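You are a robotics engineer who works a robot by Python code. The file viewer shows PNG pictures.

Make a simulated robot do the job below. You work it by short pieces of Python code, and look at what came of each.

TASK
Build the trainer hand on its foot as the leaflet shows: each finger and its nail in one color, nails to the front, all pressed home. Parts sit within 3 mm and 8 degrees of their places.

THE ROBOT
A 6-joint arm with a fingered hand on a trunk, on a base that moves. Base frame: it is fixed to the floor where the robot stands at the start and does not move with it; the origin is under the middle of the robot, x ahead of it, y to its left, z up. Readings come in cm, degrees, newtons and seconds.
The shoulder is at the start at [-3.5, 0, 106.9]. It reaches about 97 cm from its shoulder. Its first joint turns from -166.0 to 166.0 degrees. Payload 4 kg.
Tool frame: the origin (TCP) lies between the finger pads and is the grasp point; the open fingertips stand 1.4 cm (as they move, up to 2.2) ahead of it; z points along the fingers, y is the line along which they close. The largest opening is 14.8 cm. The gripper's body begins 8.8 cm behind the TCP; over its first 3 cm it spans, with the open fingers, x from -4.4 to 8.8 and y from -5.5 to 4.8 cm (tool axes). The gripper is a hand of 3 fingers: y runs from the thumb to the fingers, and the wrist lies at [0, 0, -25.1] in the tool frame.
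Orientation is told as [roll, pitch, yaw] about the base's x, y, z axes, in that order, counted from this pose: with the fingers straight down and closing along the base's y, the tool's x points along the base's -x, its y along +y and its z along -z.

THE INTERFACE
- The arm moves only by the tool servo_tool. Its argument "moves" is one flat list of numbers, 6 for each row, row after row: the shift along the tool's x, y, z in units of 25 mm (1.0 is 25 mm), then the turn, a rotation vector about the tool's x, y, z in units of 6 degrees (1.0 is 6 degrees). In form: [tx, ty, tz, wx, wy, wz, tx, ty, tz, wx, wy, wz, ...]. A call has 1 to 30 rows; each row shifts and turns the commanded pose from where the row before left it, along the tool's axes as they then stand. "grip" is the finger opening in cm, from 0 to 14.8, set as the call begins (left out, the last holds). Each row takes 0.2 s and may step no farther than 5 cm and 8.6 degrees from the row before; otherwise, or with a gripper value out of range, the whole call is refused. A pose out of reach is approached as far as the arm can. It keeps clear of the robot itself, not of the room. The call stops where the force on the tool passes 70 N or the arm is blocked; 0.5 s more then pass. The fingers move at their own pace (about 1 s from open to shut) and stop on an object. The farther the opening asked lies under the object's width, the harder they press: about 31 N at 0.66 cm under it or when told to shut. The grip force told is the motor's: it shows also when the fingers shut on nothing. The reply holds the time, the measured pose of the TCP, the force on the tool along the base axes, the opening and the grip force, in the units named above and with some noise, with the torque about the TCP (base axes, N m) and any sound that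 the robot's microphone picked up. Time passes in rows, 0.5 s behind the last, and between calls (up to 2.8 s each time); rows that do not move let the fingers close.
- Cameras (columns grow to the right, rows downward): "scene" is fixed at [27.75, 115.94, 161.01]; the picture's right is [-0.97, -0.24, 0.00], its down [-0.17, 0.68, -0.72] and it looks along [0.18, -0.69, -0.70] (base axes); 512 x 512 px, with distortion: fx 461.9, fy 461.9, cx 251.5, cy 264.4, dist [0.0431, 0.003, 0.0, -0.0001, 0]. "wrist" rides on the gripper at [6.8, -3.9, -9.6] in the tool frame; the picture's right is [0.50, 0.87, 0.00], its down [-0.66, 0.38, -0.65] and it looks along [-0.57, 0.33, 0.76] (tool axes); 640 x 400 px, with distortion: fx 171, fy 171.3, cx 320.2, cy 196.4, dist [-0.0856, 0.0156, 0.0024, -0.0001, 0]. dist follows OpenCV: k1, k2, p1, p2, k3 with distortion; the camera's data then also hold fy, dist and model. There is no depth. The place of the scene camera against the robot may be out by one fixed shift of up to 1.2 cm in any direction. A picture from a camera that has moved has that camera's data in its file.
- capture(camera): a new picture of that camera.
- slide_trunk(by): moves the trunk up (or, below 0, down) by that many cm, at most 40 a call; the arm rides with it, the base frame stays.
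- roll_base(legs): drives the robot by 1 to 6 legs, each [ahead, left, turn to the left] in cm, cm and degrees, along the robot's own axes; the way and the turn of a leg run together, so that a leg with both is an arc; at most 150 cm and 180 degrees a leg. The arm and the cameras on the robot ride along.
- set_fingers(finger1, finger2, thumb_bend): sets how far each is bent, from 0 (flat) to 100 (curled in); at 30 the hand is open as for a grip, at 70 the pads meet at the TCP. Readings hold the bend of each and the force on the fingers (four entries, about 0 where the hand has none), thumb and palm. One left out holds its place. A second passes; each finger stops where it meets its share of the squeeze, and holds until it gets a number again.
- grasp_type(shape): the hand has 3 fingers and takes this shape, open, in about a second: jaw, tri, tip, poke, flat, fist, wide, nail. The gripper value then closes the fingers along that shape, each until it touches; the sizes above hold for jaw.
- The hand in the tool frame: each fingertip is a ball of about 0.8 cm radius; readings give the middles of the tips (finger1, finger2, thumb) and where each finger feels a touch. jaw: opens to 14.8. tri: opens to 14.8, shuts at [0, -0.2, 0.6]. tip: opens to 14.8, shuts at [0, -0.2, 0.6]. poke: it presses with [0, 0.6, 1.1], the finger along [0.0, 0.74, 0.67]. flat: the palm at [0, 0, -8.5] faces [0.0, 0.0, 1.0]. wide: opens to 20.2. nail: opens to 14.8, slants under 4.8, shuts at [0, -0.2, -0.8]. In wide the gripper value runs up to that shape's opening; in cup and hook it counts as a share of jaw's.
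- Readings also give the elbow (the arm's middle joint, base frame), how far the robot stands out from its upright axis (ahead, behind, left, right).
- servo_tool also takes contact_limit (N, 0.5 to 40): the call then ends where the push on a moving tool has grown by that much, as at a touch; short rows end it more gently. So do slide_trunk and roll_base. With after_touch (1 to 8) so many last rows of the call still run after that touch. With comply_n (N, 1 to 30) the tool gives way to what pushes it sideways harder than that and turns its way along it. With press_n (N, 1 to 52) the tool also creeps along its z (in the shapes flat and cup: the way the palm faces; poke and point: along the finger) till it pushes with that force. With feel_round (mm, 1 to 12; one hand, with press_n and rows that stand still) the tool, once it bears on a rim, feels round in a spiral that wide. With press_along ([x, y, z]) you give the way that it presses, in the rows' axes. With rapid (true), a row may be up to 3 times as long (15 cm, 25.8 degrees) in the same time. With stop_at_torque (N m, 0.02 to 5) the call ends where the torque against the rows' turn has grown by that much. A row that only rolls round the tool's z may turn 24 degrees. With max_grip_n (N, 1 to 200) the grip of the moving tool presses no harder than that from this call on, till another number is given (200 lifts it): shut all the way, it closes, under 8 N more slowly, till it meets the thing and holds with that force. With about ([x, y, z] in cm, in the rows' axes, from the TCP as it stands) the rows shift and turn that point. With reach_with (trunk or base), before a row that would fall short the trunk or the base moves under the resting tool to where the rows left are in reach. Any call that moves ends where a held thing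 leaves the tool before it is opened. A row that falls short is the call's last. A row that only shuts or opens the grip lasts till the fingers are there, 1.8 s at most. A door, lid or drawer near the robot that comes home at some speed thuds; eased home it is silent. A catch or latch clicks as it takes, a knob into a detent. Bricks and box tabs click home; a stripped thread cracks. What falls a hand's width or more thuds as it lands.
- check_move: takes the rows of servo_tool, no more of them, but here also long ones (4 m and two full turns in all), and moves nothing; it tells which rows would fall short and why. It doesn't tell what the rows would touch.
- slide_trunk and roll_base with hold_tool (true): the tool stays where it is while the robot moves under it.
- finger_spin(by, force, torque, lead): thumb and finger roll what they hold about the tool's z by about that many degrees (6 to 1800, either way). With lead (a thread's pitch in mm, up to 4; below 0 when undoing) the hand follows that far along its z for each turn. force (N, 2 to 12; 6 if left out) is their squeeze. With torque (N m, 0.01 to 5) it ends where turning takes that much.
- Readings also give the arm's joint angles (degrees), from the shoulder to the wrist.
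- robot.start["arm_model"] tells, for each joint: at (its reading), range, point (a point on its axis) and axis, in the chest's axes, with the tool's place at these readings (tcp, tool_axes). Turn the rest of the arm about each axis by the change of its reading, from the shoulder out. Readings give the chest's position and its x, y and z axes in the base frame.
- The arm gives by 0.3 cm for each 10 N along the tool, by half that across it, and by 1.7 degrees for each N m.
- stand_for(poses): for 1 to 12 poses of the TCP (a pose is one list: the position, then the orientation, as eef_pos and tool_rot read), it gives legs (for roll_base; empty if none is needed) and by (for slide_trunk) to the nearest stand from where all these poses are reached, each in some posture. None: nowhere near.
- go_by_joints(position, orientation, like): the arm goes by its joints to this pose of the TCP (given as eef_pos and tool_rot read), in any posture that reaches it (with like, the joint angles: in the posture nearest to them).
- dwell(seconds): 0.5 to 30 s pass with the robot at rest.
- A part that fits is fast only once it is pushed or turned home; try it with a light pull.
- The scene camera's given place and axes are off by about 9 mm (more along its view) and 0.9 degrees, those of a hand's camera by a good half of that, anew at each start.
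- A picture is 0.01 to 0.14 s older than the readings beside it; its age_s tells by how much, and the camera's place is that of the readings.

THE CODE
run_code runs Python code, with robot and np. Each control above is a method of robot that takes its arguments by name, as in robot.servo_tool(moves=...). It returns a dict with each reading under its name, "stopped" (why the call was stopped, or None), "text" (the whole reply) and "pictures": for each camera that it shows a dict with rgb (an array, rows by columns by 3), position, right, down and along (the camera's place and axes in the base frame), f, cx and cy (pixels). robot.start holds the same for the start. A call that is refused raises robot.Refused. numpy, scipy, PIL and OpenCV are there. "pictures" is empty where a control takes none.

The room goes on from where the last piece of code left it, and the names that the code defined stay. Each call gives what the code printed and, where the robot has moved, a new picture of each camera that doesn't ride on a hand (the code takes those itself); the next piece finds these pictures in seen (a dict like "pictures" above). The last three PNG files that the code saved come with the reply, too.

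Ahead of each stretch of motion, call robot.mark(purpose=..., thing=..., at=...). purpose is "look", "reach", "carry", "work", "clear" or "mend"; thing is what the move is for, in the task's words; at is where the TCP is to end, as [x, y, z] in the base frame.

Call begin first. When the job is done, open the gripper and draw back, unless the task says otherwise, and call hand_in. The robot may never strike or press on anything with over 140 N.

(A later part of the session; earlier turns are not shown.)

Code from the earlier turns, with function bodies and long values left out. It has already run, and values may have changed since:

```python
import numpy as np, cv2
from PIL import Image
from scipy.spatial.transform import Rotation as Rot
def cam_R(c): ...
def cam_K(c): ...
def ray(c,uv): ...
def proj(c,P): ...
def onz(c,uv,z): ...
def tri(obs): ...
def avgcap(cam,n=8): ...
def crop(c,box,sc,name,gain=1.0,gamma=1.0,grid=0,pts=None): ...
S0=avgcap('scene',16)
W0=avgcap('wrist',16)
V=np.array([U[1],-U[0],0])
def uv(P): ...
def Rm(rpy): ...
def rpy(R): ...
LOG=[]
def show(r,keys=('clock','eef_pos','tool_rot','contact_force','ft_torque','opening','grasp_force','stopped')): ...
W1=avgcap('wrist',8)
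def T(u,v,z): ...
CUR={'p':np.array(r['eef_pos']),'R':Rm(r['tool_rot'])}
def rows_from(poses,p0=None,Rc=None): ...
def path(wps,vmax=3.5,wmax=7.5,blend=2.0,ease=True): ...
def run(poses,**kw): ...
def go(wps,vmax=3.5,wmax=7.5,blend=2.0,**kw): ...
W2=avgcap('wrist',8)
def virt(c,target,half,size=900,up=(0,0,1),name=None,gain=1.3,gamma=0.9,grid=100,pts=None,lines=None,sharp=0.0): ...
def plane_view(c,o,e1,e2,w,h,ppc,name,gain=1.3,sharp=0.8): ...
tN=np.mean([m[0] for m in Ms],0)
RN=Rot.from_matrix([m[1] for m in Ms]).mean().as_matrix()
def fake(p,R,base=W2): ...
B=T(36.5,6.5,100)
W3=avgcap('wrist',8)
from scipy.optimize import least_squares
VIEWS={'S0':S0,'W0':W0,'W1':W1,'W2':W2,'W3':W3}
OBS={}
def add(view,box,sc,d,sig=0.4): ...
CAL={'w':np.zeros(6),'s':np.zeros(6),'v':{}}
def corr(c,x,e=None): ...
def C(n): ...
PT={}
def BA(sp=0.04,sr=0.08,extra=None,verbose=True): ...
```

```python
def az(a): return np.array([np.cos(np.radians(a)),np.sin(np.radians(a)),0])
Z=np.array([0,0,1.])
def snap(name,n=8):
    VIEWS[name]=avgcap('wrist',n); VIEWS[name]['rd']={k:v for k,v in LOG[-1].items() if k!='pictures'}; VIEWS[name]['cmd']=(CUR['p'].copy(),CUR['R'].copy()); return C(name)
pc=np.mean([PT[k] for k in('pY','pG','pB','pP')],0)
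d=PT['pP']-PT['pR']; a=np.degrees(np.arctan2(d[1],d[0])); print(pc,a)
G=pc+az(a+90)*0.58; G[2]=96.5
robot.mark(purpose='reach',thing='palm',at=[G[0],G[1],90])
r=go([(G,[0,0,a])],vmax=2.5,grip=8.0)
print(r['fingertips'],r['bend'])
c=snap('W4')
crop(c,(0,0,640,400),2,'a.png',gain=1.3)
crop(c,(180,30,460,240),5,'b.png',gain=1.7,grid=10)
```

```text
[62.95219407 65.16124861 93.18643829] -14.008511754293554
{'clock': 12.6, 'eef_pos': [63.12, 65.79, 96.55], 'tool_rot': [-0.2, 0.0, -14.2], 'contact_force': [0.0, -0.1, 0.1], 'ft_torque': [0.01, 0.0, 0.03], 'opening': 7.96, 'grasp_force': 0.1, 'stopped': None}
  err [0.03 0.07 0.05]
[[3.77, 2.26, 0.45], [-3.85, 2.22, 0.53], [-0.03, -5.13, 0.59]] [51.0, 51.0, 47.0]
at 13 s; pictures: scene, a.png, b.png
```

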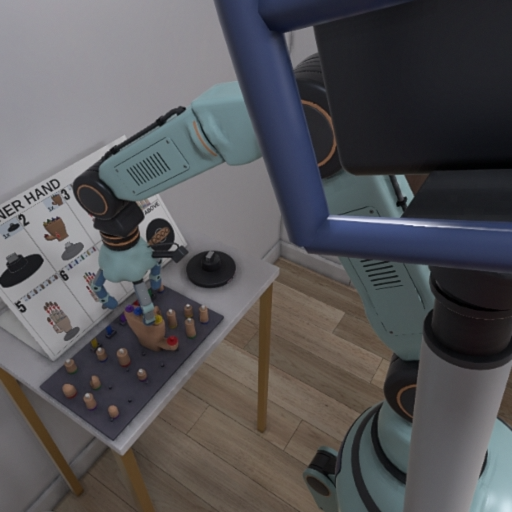

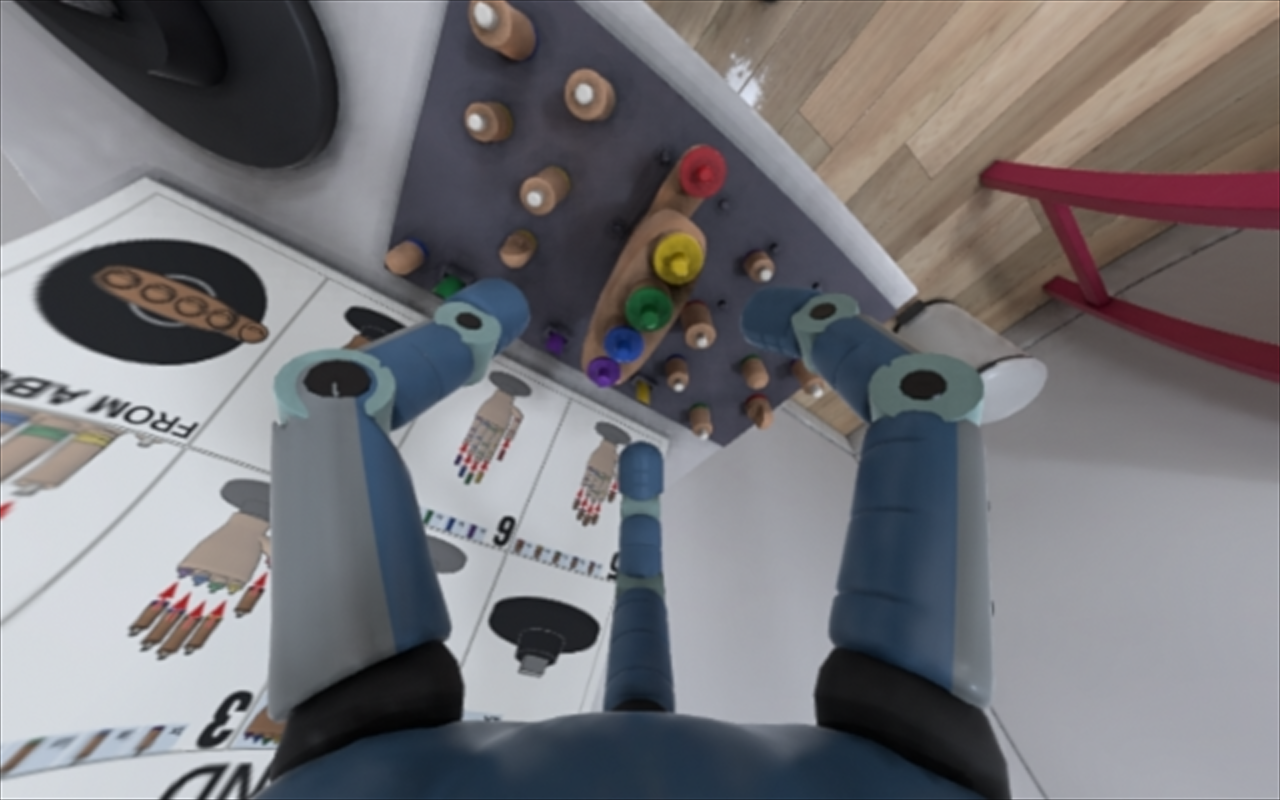

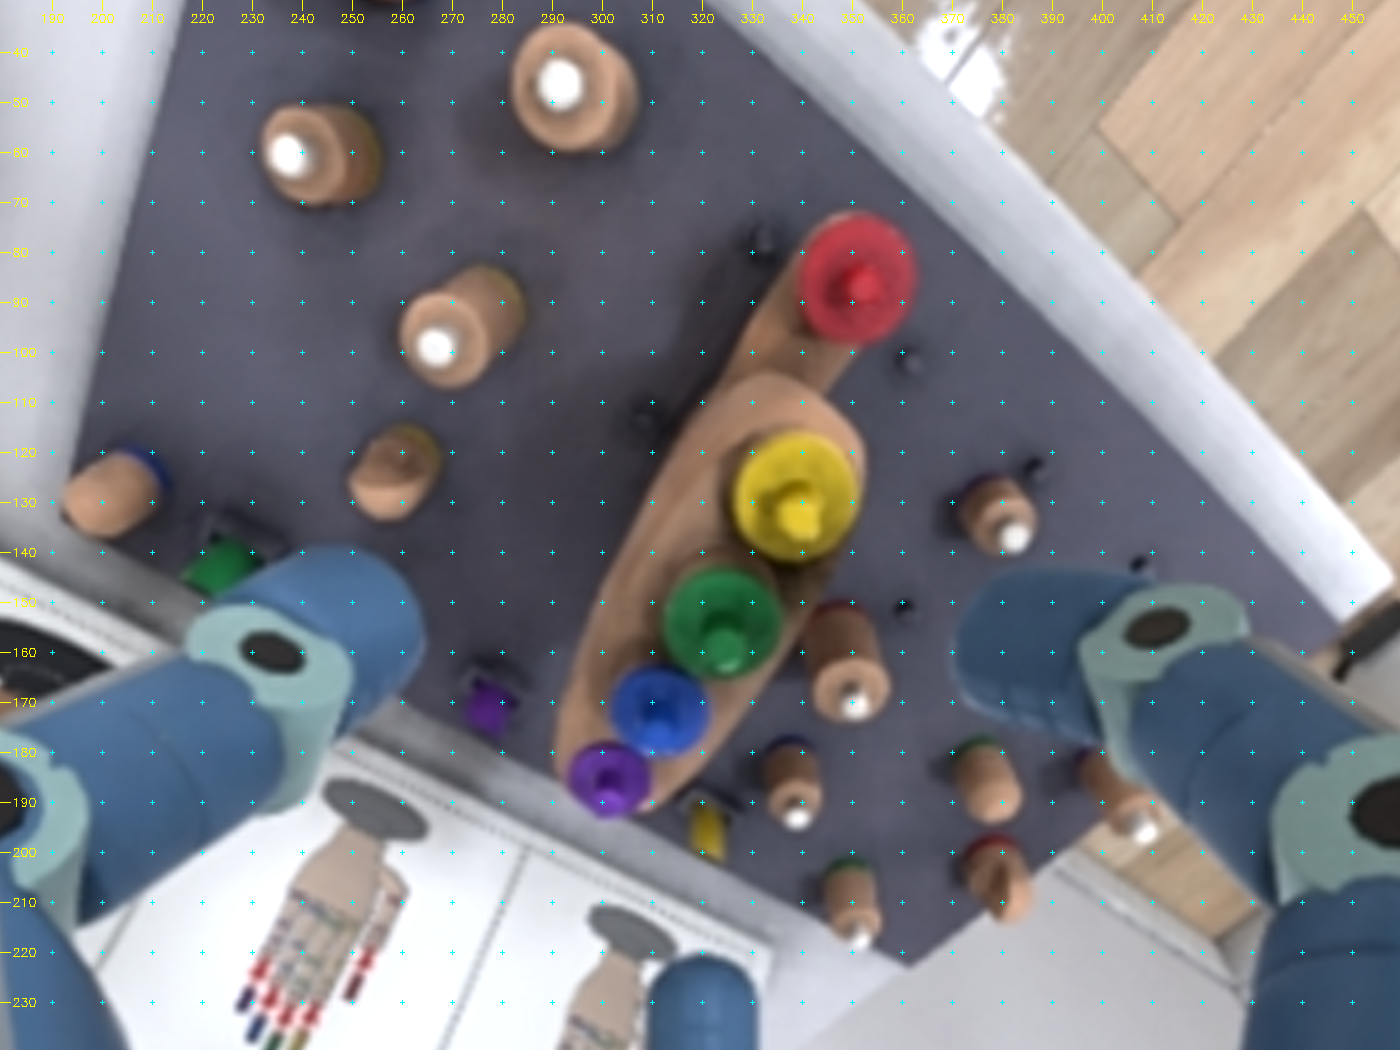

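```python
add('W4',(180,30),5,dict(m3=(909,968),proG=(560,84),midY=(288,155),proY=(436,347),midP=(1015,537),proR=(856,704),midB=(797,817),midG=(861,938),proP=(1143,830),leafLL=(773,948),pR=(858,279),pY=(796,497),pG=(722,621),pB=(660,711),pP=(609,778)))
s=BA()
for k in('pR','pY','pG','pB','pP','m1','m3'): print(k,np.round(PT[k],2))
def toolpose(n):
    """tool pose that belongs to the view's (uncorrected) camera pose"""
    c=VIEWS[n]; R=cam_R(c)@RN.T; return c['position']-R@tN,R
def sphere_outline(c,P,rad,n=40):
    a=P-c['position']; d=np.linalg.norm(a); a/=d; e1=np.cross(a,[0.3,0.2,1]);e1/=np.linalg.norm(e1);e2=np.cross(a,e1)
    t=np.linspace(0,2*np.pi,n); return P-a*rad*rad/d+rad*np.sqrt(1-(rad/d)**2)*(np.outer(np.cos(t),e1)+np.outer(np.sin(t),e2))
def overlay(c,box,sc,name,lines,gain=1.6,grid=0,col=(0,255,0)):
    o=crop(c,box,sc,None,gain=gain,grid=grid)
    for L in lines:
        q=(proj(c,np.array(L))-np.array(box[:2])+0.5)*sc-0.5
        cv2.polylines(o,[np.round(q*8).astype(np.int32)],False,col,1,cv2.LINE_AA,3)
    Image.fromarray(o).save(name)
def circ(P,rad,n=40):
    t=np.linspace(0,2*np.pi,n); return P+rad*np.c_[np.cos(t),np.sin(t),0*t]
for n,nm,box,sc in(('W4','a.png',(200,60,440,280),5),('W3','b.png',(150,90,490,290),4)):
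    p,R=toolpose(n); c=C(n); print(p,VIEWS[n].get('rd',{}).get('eef_pos'))
    ft=VIEWS[n]['rd']['fingertips'] if 'rd' in VIEWS[n] else robot.start['fingertips']
    overlay(c,box,sc,nm,[sphere_outline(c,p+R@np.array(t),0.8) for t in ft]+[circ(PT[k],0.95) for k in('pR','pY','pG','pB','pP')])
print(VIEWS['W4']['rd'].keys())
```

```text
wrist [-0.087 -0.067 -0.04   0.007 -0.219 -0.329] +- [0.193 0.266 0.281 0.166 0.113 0.137]  tool shift [ 0.023 -0.114  0.014] +- [0.196 0.201 0.329]
scene [-0.84 -0.01  0.24  0.55  0.06  0.26]
S0 19 rms 0.21 [0. 0. 0. 0. 0. 0.]
W0 3 rms 0.39 [-0.    0.   -0.    0.01  0.03  0.03]
W1 9 rms 0.19 [-0.01 -0.    0.02 -0.05 -0.02 -0.03]
W2 13 rms 0.19 [-0.02 -0.02 -0.01 -0.    0.01 -0.08]
W3 18 rms 0.27 [ 0.03  0.05 -0.    0.04 -0.02  0.08]
W4 15 rms 0.1 [-0.   -0.03 -0.   -0.02  0.    0.  ]
pR [56.88 66.67 88.36]
pY [59.54 66.02 93.23]
pG [61.65 65.48 93.67]
pB [63.83 64.97 93.27]
pP [65.97 64.43 92.7 ]
m1 [50.41 54.18 82.89]
m3 [79.52 79.02 83.03]
[63.05908083 65.6751397  96.57051322] [63.12, 65.79, 96.55]
[ 58.46872726  70.55882244 100.1451307 ] None
dict_keys(['stopped', 'text', 'clock', 'eef_pos', 'tool_rot', 'contact_force', 'ft_torque', 'opening', 'grasp_force', 'shape', 'bend', 'finger forces', 'fingertips', 'joint angles', 'elbow', "joints allow a turn about the tool's z of", 'trunk travel left (down, up)', 'robot x, y, heading', 'stands out', 'chest position', 'chest axes'])
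at 13 s; pictures: a.png, b.png
```

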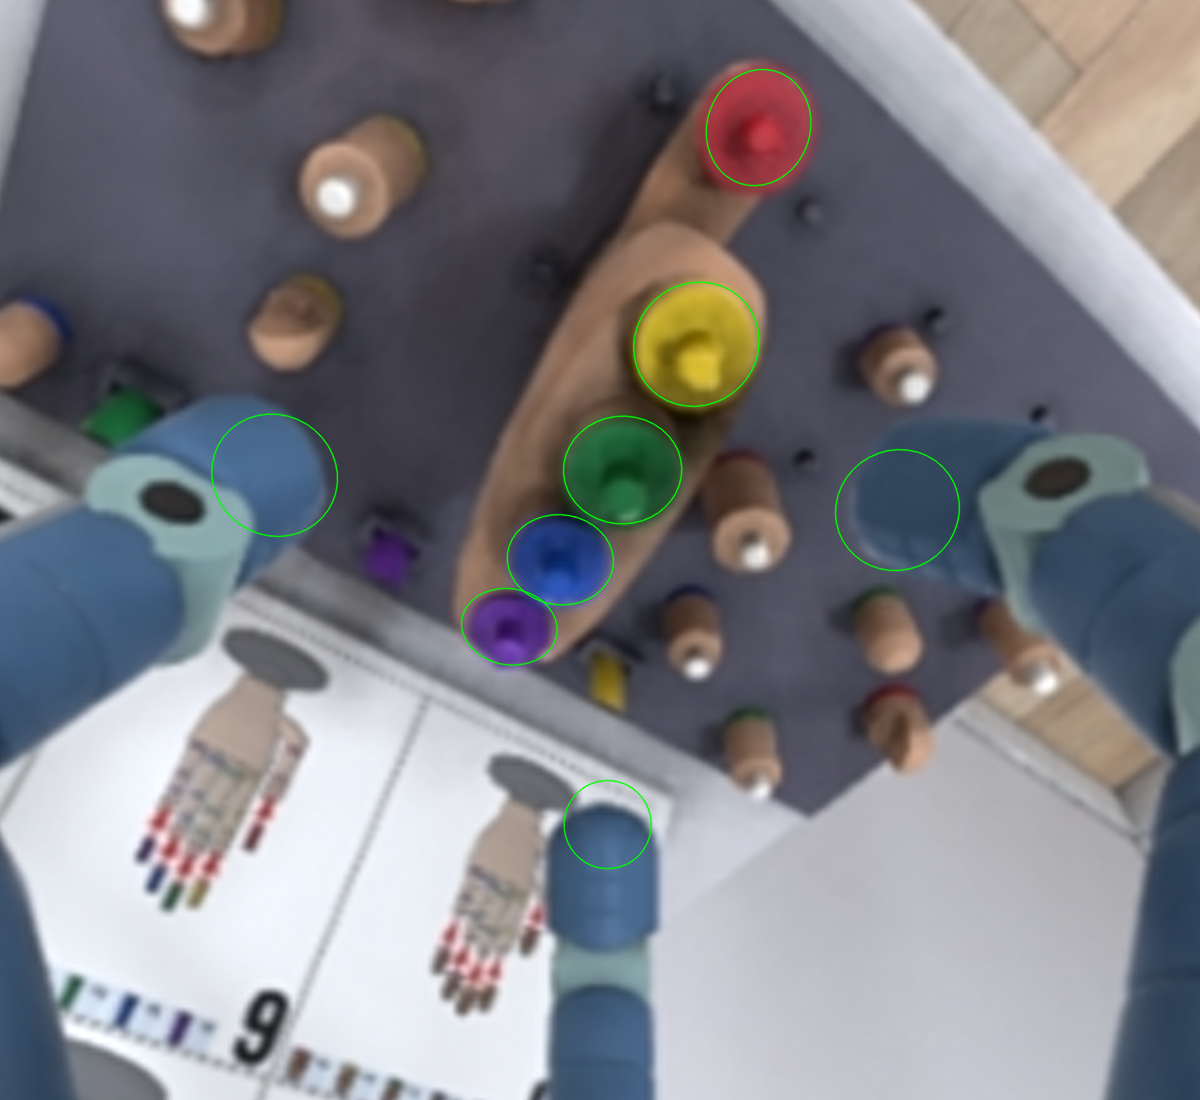

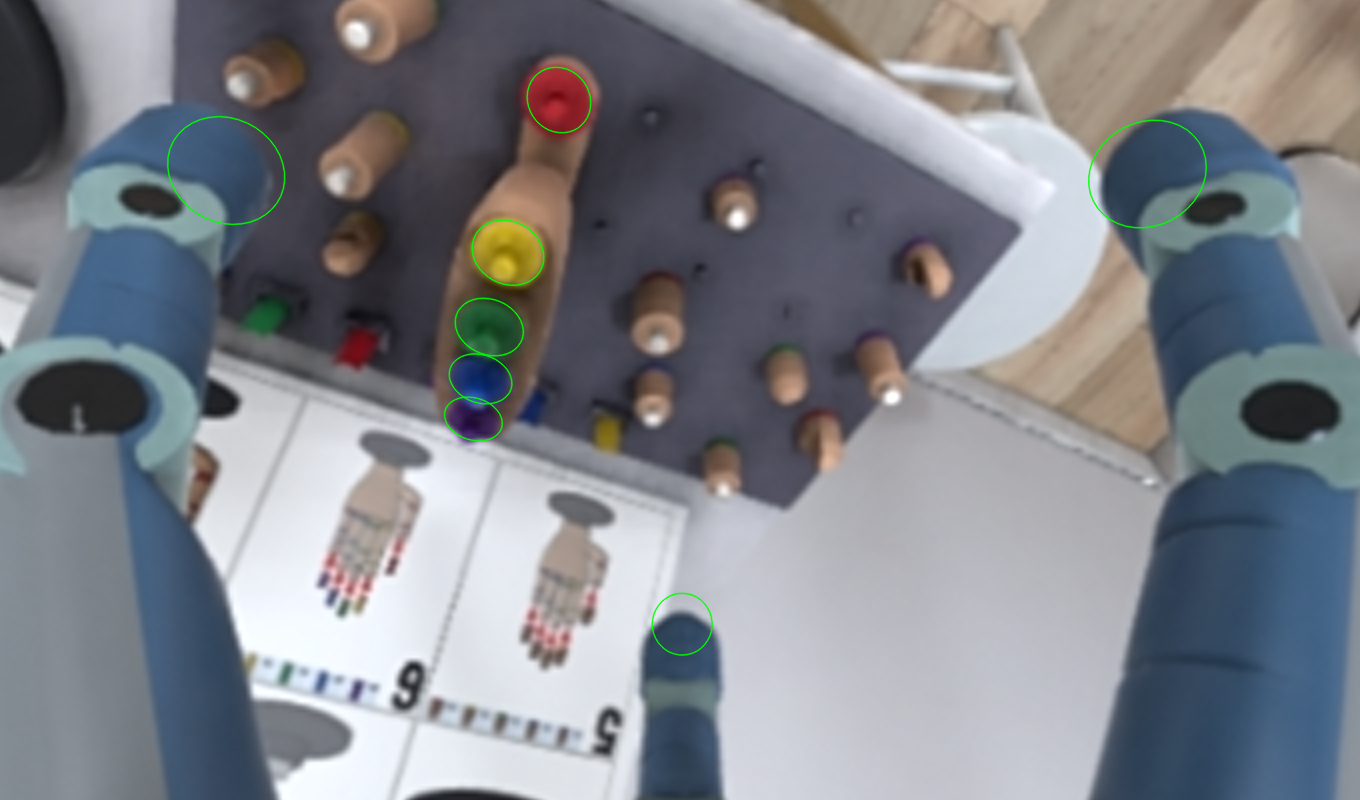

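```python
pc=np.mean([PT[k] for k in('pY','pG','pB','pP')],0)
d=PT['pP']-PT['pR']; a=np.degrees(np.arctan2(d[1],d[0])); print(pc,a)
G=pc+az(a+90)*0.9; G[2]=90.3
robot.mark(purpose='reach',thing='palm',at=list(G))
r=go([(G,[0,0,a])],vmax=2.5)
def hold(n=1,**kw):
    r=run([(CUR['p'].copy(),CUR['R'].copy())]*n,**kw); show(r); print('  ',r['fingertips'],r['finger forces'],{k:v for k,v in r.items() if 'sound' in k or 'touch' in k or 'heard' in k}); return r
r=hold(1,grip=0.0)
print(r['text'])
c=snap('W5')
crop(c,(0,0,640,400),2,'a.png',gain=1.3)
crop(c,(180,20,460,270),5,'b.png',gain=1.7,grid=10)
```

```text
[62.74681976 65.22306668 93.21812341] -13.841276112056878
{'clock': 13.9, 'eef_pos': [63.0, 66.03, 90.28], 'tool_rot': [-0.1, -0.1, -13.7], 'contact_force': [0.5, 0.2, -0.2], 'ft_torque': [-0.01, 0.01, 0.01], 'opening': 7.95, 'grasp_force': 0.1, 'stopped': None}
  err [ 0.04 -0.07 -0.02]
{'clock': 15.8, 'eef_pos': [63.02, 66.03, 90.28], 'tool_rot': [-0.2, 0.0, -13.8], 'contact_force': [0.3, 0.5, 0.5], 'ft_torque': [-0.03, 0.03, 0.01], 'opening': 3.87, 'grasp_force': 31.4, 'stopped': None}
   [[1.43, 1.29, 0.2], [-1.38, 1.37, 0.24], [-0.04, -2.66, 0.46]] [11.2, 11.5, 0.1, 0.0, 22.2, 0.0] {'touch': [[1.35, 0.73, 0.35], [-1.41, 0.97, 0.44], [-0.02, -2.11, 0.44]]}
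clock: 15.8
eef_pos: [63.02, 66.03, 90.28]
tool_rot: [-0.2, 0.0, -13.8]
contact_force: [0.3, 0.5, 0.5]
mean force: [-0.15, 0.01, 0.1]
ft_torque: [-0.03, 0.03, 0.01]
opening: 3.87
grasp_force: 31.4
shape: jaw
bend: [66.0, 65.0, 59.0]
finger forces: [11.2, 11.5, 0.1, 0.0, 22.2, 0.0]
fingertips: [[1.43, 1.29, 0.2], [-1.38, 1.37, 0.24], [-0.04, -2.66, 0.46]]
touch: [[1.35, 0.73, 0.35], [-1.41, 0.97, 0.44], [-0.02, -2.11, 0.44]]
joint angles: [-8.1, 21.8, 0.0, 102.6, -2.3, 45.7, -85.4]
elbow: [35.93, 71.06, 137.01]
joints allow a turn about the tool's z of: [250.0, -80.0]
trunk travel left (down, up): [-22.1, 9.6]
robot x, y, heading: [17.5, 74.34, -18.8]
stands out: [52.0, 30.4, 33.5, 26.0]
chest position: [10.81, 76.68, 107.35]
chest axes: [[0.9335, -0.3155, -0.1706], [0.3202, 0.9474, 0.0], [0.1616, -0.0546, 0.9853]]
at 16 s; pictures: scene, a.png, b.png
```

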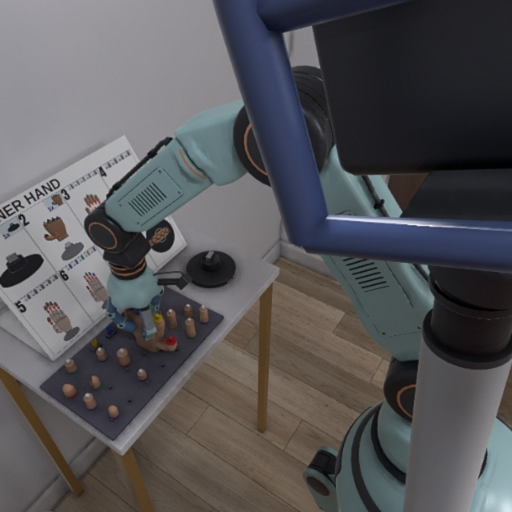

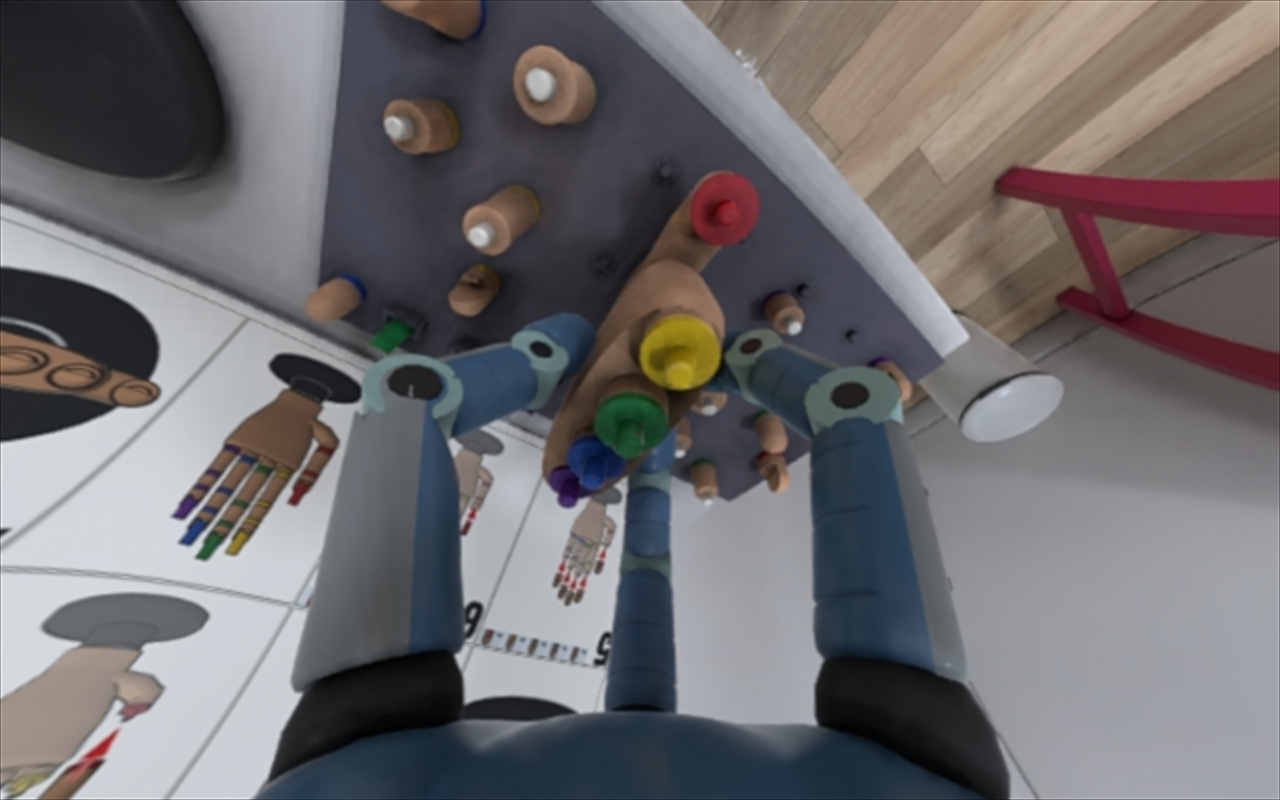

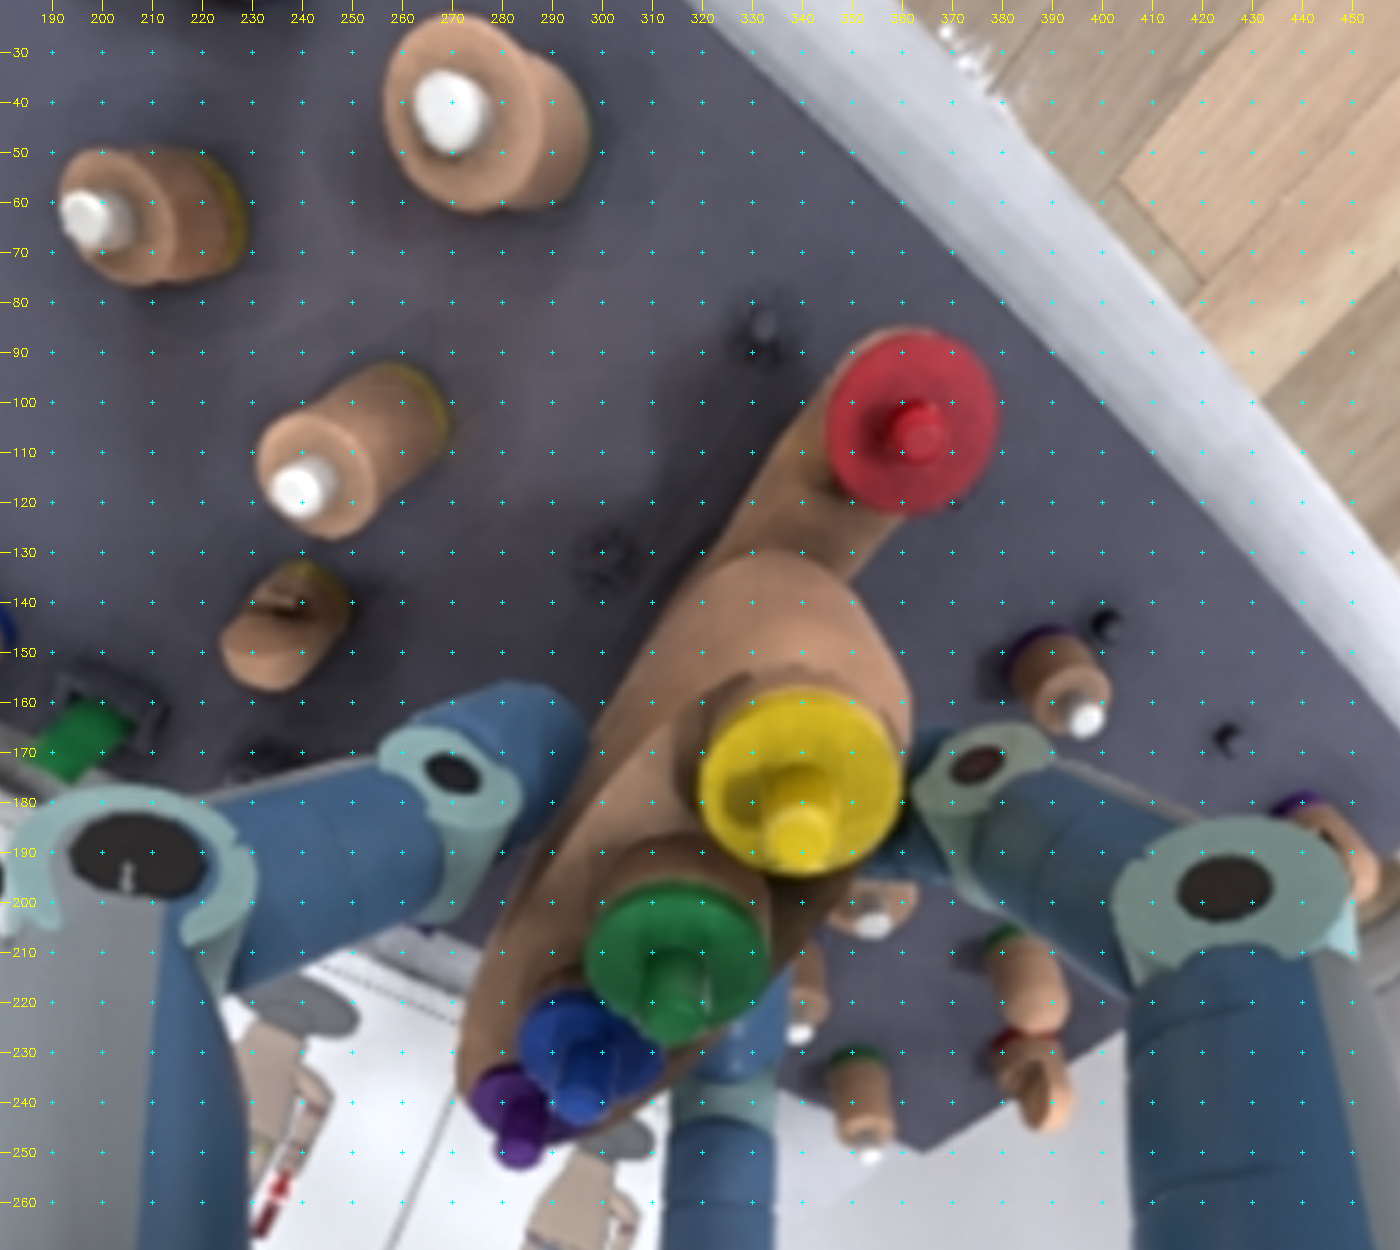

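```python
VIEWS['W5']['rgb']=avgcap('wrist',24)['rgb']; c=C('W5')
def tile(ims,cols,name):
    h,w=ims[0].shape[:2]; rows=(len(ims)+cols-1)//cols; o=np.zeros((rows*h,cols*w,3),np.uint8)
    for i,m in enumerate(ims): o[i//cols*h:(i//cols+1)*h,i%cols*w:(i%cols+1)*w]=m
    Image.fromarray(o).save(name)
ims=[virt(c,PT[k],1.5,420,up=V,gain=g,gamma=1,grid=0,sharp=1.0)['img'] for k,g in(('proG',1.1),('proY',1.1),('midY',1.1),('pR',1.6),('pY',1.4),('pG',2.2))]
tile(ims,3,'a.png')
LL,LR,UR=PT['leafLL'],PT['leafLR'],onz(C('S0'),OBS['leafUR']['S0'][0],109.5)
e1=(LR-LL)/np.linalg.norm(LR-LL); print(np.linalg.norm(LR-LL))
d=ray(C('S0'),OBS['leafUR']['S0'][0]); p=C('S0')['position']; UR=p+d*((LR-p)@e1)/(d@e1); print(UR,np.linalg.norm(UR-LR)); e2=(LR-UR)/np.linalg.norm(UR-LR); print(np.degrees(np.arcsin(-e2[2])))
LH=np.linalg.norm(UR-LR)
plane_view(c,LL+e1*20-e2*15,e1,e2,22,15,64,'b.png',gain=1.5)
plane_view(C('W4'),LL-e2*LH,e1,e2,42,LH,34,'c.png',gain=1.4)
```

```text
41.94123491575323
[ 80.13522728  28.95395819 109.30136576] 30.08561213236394
60.54778476951079
at 16 s; pictures: a.png, b.png, c.png
```

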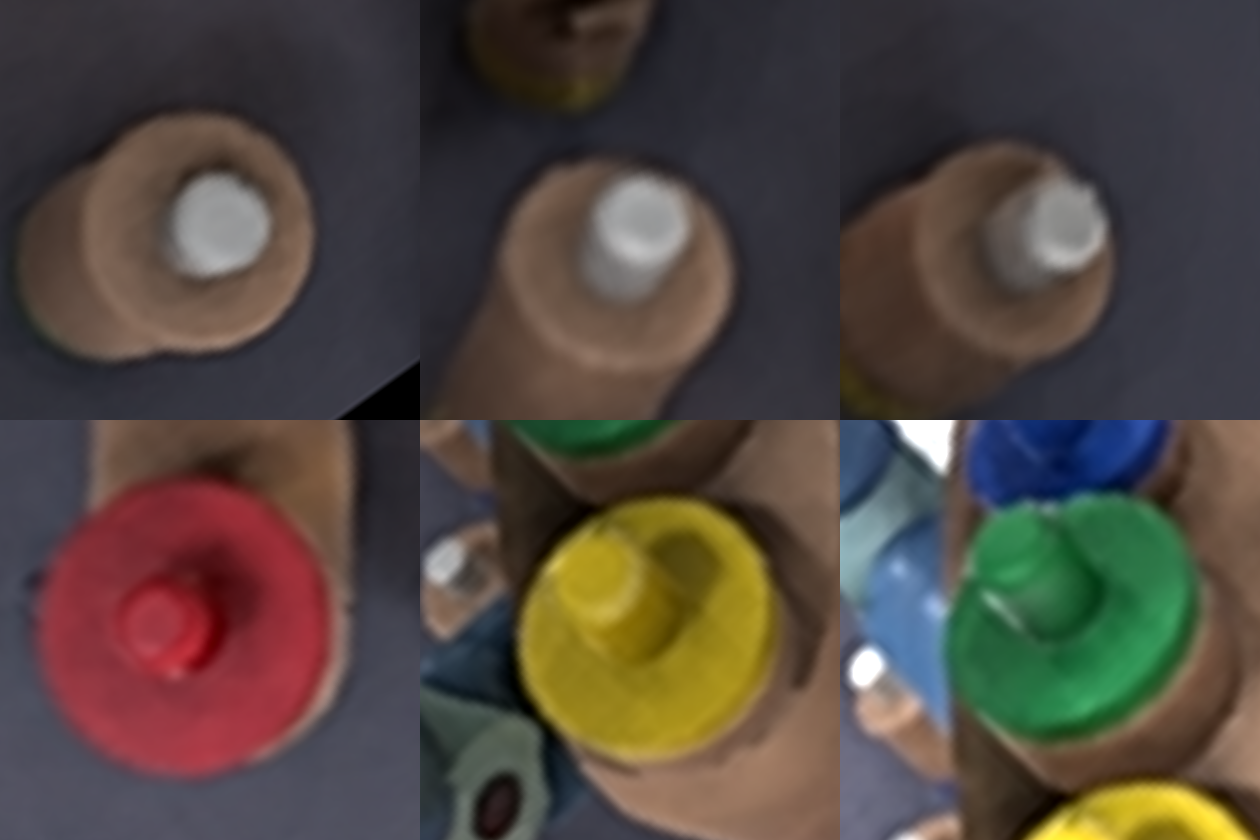

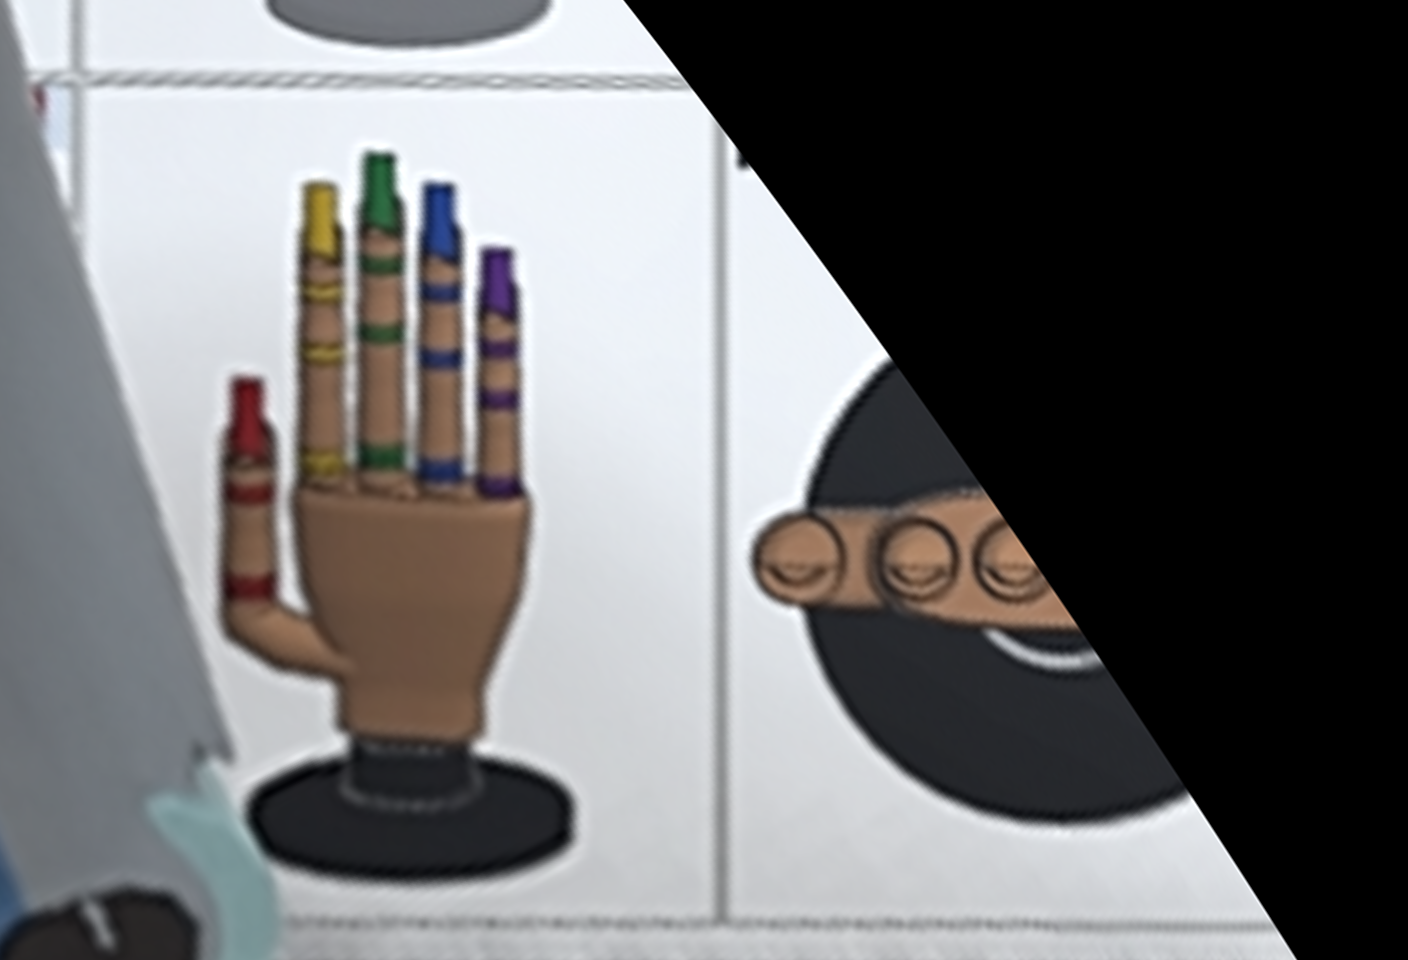

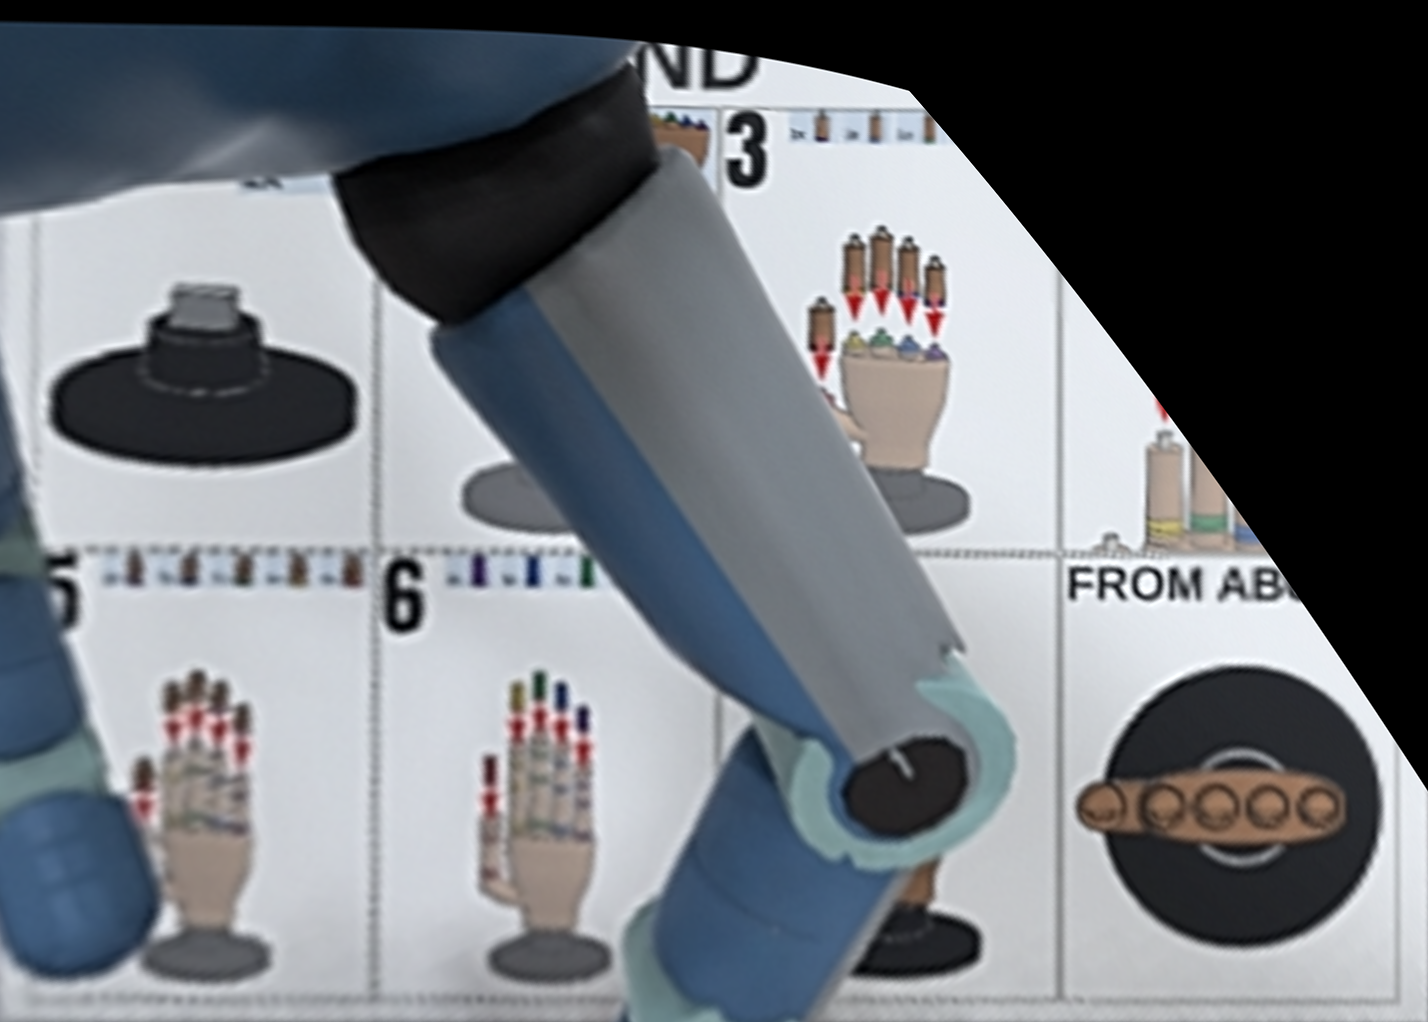

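```python
add('W5',(180,20),5,dict(m3=(921,1152),proG=(448,111),midY=(84,217),proY=(297,490),midP=(1086,719),proR=(873,923),midB=(799,1033),midG=(871,1155)))
s=BA(); c=C('W5')
overlay(c,(260,70,400,270),6,'a.png',[circ(PT[k],r_) for k,r_ in(('pR',1.05),('pY',.95),('pG',.95),('pB',.92),('pP',.85))]+[circ(PT[k]+Z*0.8,0.3) for k in('pR','pY','pG','pB','pP')])
print({k:np.round(PT[k],2) for k in('pR','pY','pG','pB','pP')})
ten0=np.array([57.0,42.0,87.5])
vs={n:virt(C(n),ten0,3.5,600,gain=2.0,sharp=0.8,grid=50) for n in('W2','W3','S0','W1')}
tile([v['img'] for v in vs.values()],2,'b.png')
```

```text
wrist [-0.208  0.002  0.007  0.109 -0.275 -0.358] +- [0.181 0.259 0.278 0.151 0.101 0.134]  tool shift [-0.109 -0.177  0.003] +- [0.183 0.188 0.329]
scene [-0.97 -0.05  0.34  0.61  0.14  0.21]
S0 19 rms 0.2 [0. 0. 0. 0. 0. 0.]
W0 3 rms 0.38 [-0.    0.01 -0.    0.02  0.02  0.03]
W1 9 rms 0.19 [-0.01 -0.    0.02 -0.05 -0.02 -0.03]
W2 13 rms 0.19 [-0.02 -0.02 -0.01 -0.01 -0.   -0.08]
W3 18 rms 0.3 [ 0.02  0.04  0.    0.03 -0.01  0.07]
W4 15 rms 0.11 [-0.04 -0.04  0.01 -0.03  0.04 -0.01]
W5 8 rms 0.16 [ 0.05  0.01 -0.02  0.02 -0.02  0.03]
{'pR': array([56.92, 66.53, 88.39]), 'pY': array([59.57, 65.88, 93.26]), 'pG': array([61.68, 65.34, 93.7 ]), 'pB': array([63.85, 64.84, 93.29]), 'pP': array([66.  , 64.3 , 92.73])}
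at 16 s; pictures: a.png, b.png
```

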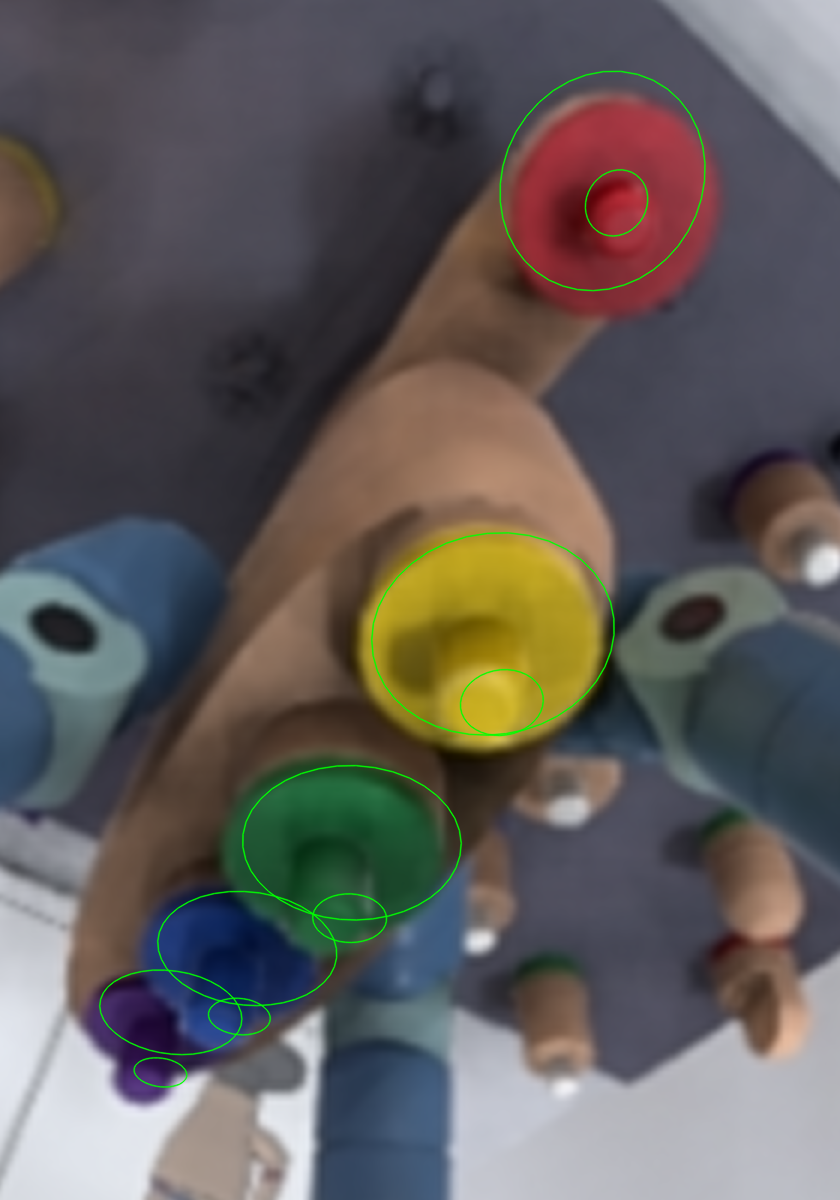

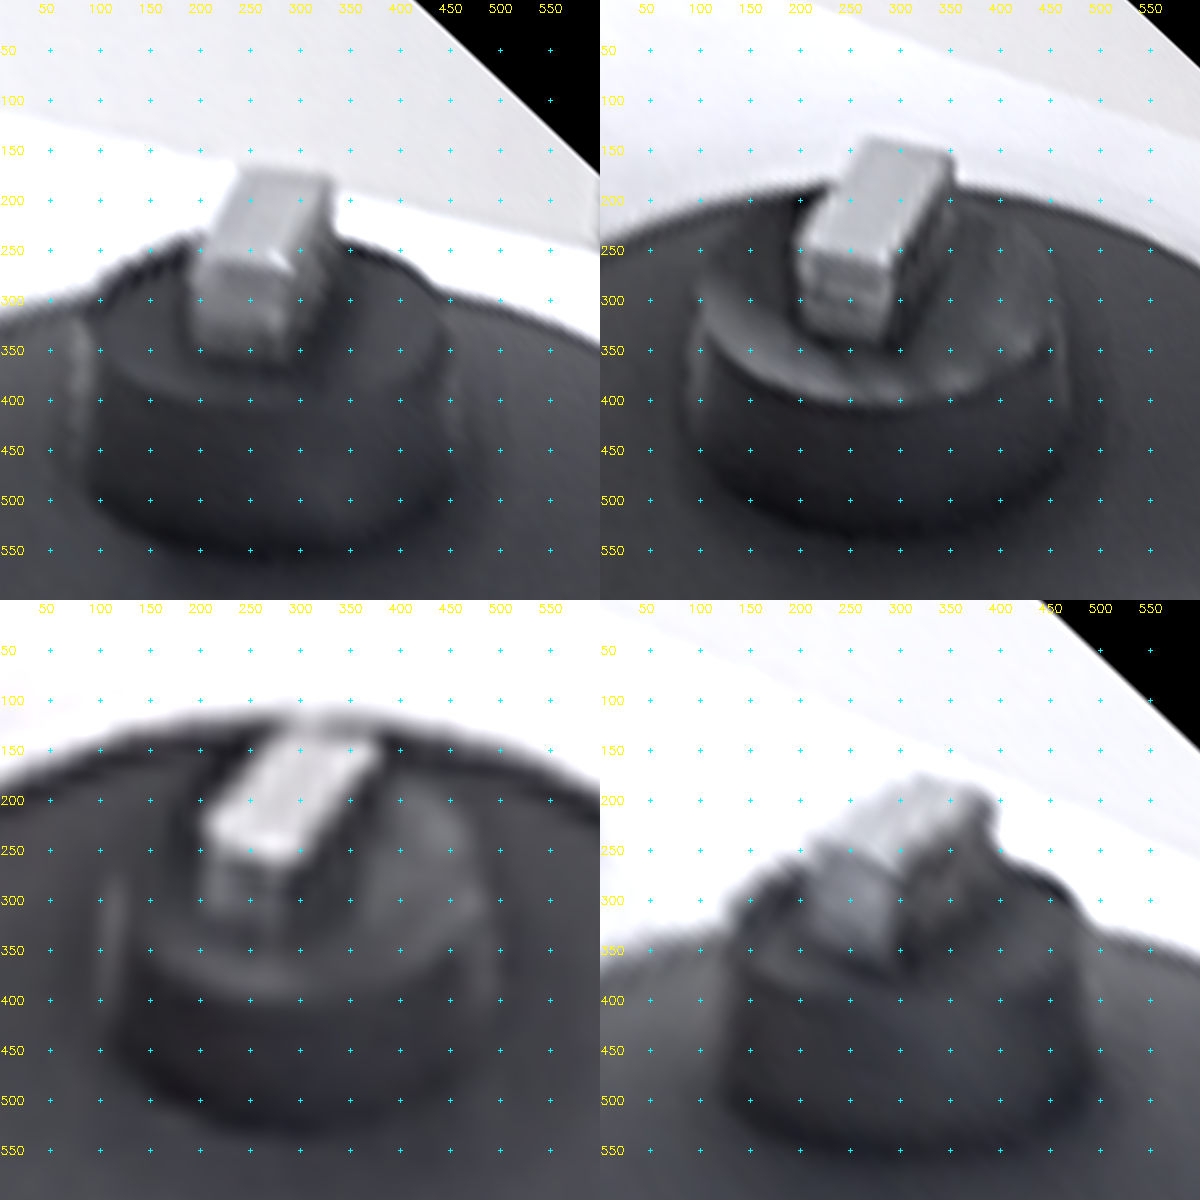

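```python
def addv(view,vc,d,sig=0.4):
    c=C(view)
    for k,q in d.items(): OBS.setdefault(k,{})[view]=(proj(c,vc['position']+10*ray(vc,q)),sig)
addv('W2',vs['W2'],dict(t1=(240,165),t2=(335,175),t3=(285,268),t4=(192,256)),0.6)
addv('W3',vs['W3'],dict(t1=(265,137),t2=(357,152),t3=(287,262),t4=(197,243)),0.6)
addv('S0',vs['S0'],dict(t1=(297,128),t2=(385,143),t3=(287,262),t4=(200,238)),0.6)
addv('W1',vs['W1'],dict(t1=(318,173),t2=(395,195),t3=(297,272),t4=(212,238)),0.7)
s=BA()
for k in('t1','t2','t3','t4'): print(k,np.round(PT[k],2))
TEN=np.mean([PT[k] for k in('t1','t2','t3','t4')],0); d=(PT['t4']-PT['t1']+PT['t3']-PT['t2'])/2
print(TEN,uv(TEN),d,np.degrees(np.arctan2(d[1],d[0])))
```

```text
wrist [-0.215  0.017  0.001  0.086 -0.277 -0.362] +- [0.181 0.257 0.277 0.148 0.1   0.133]  tool shift [-0.119 -0.18  -0.01 ] +- [0.18  0.187 0.328]
scene [-1.01  0.04  0.34  0.68  0.15  0.23]
S0 23 rms 0.2 [0. 0. 0. 0. 0. 0.]
W0 3 rms 0.37 [-0.    0.01 -0.    0.02  0.02  0.03]
W1 13 rms 0.24 [-0.01 -0.    0.02 -0.06 -0.02 -0.04]
W2 17 rms 0.18 [-0.02 -0.02 -0.   -0.02 -0.   -0.09]
W3 22 rms 0.28 [ 0.02  0.04 -0.    0.05 -0.    0.08]
W4 15 rms 0.11 [-0.05 -0.04  0.01 -0.03  0.04 -0.01]
W5 8 rms 0.16 [ 0.05  0.02 -0.01  0.02 -0.03  0.03]
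t1 [58.04 39.41 87.89]
t2 [56.9  39.46 87.87]
t3 [57.24 41.68 87.78]
t4 [58.33 41.68 87.89]
[57.62849386 40.56013533 87.8579842 ] [ 7.6 15.4 87.9] [ 0.31804466  2.24462617 -0.04677503] 81.93535363551167
at 16 s; pictures: none, as the robot has not moved
```

```python
p0=CUR['p'].copy()
robot.mark(purpose='carry',thing='palm',at=[57.6+0.9,40.5,94.0])
r=go([(p0+Z*8.0,[0,0,-13.8]),(np.array([62.3,52.0,98.3]),[0,0,-62])],vmax=3.0,blend=1.5)
print(r['fingertips'],r['touch'],r['finger forces'])
c=snap('W6',12)
crop(c,(0,0,640,400),2,'a.png',gain=1.3)
crop(c,(180,20,460,270),5,'b.png',gain=1.7,grid=10)
```

```text
{'clock': 18.5, 'eef_pos': [62.38, 52.07, 98.34], 'tool_rot': [0.1, 0.1, -61.9], 'contact_force': [-0.4, -0.1, -0.8], 'ft_torque': [0.0, 0.01, 0.0], 'opening': 3.55, 'grasp_force': 30.7, 'stopped': None}
  err [0.08 0.07 0.04]
[[0.65, 1.03, -0.04], [-0.73, 1.14, 0.01], [-0.02, -2.97, 0.61]] [[0.71, 0.59, 0.2], [-0.51, 0.57, 0.25], [0.04, -2.48, 0.47]] [20.0, 21.3, 0.0, 0.0, 40.1, 0.1]
at 18 s; pictures: scene, a.png, b.png
```

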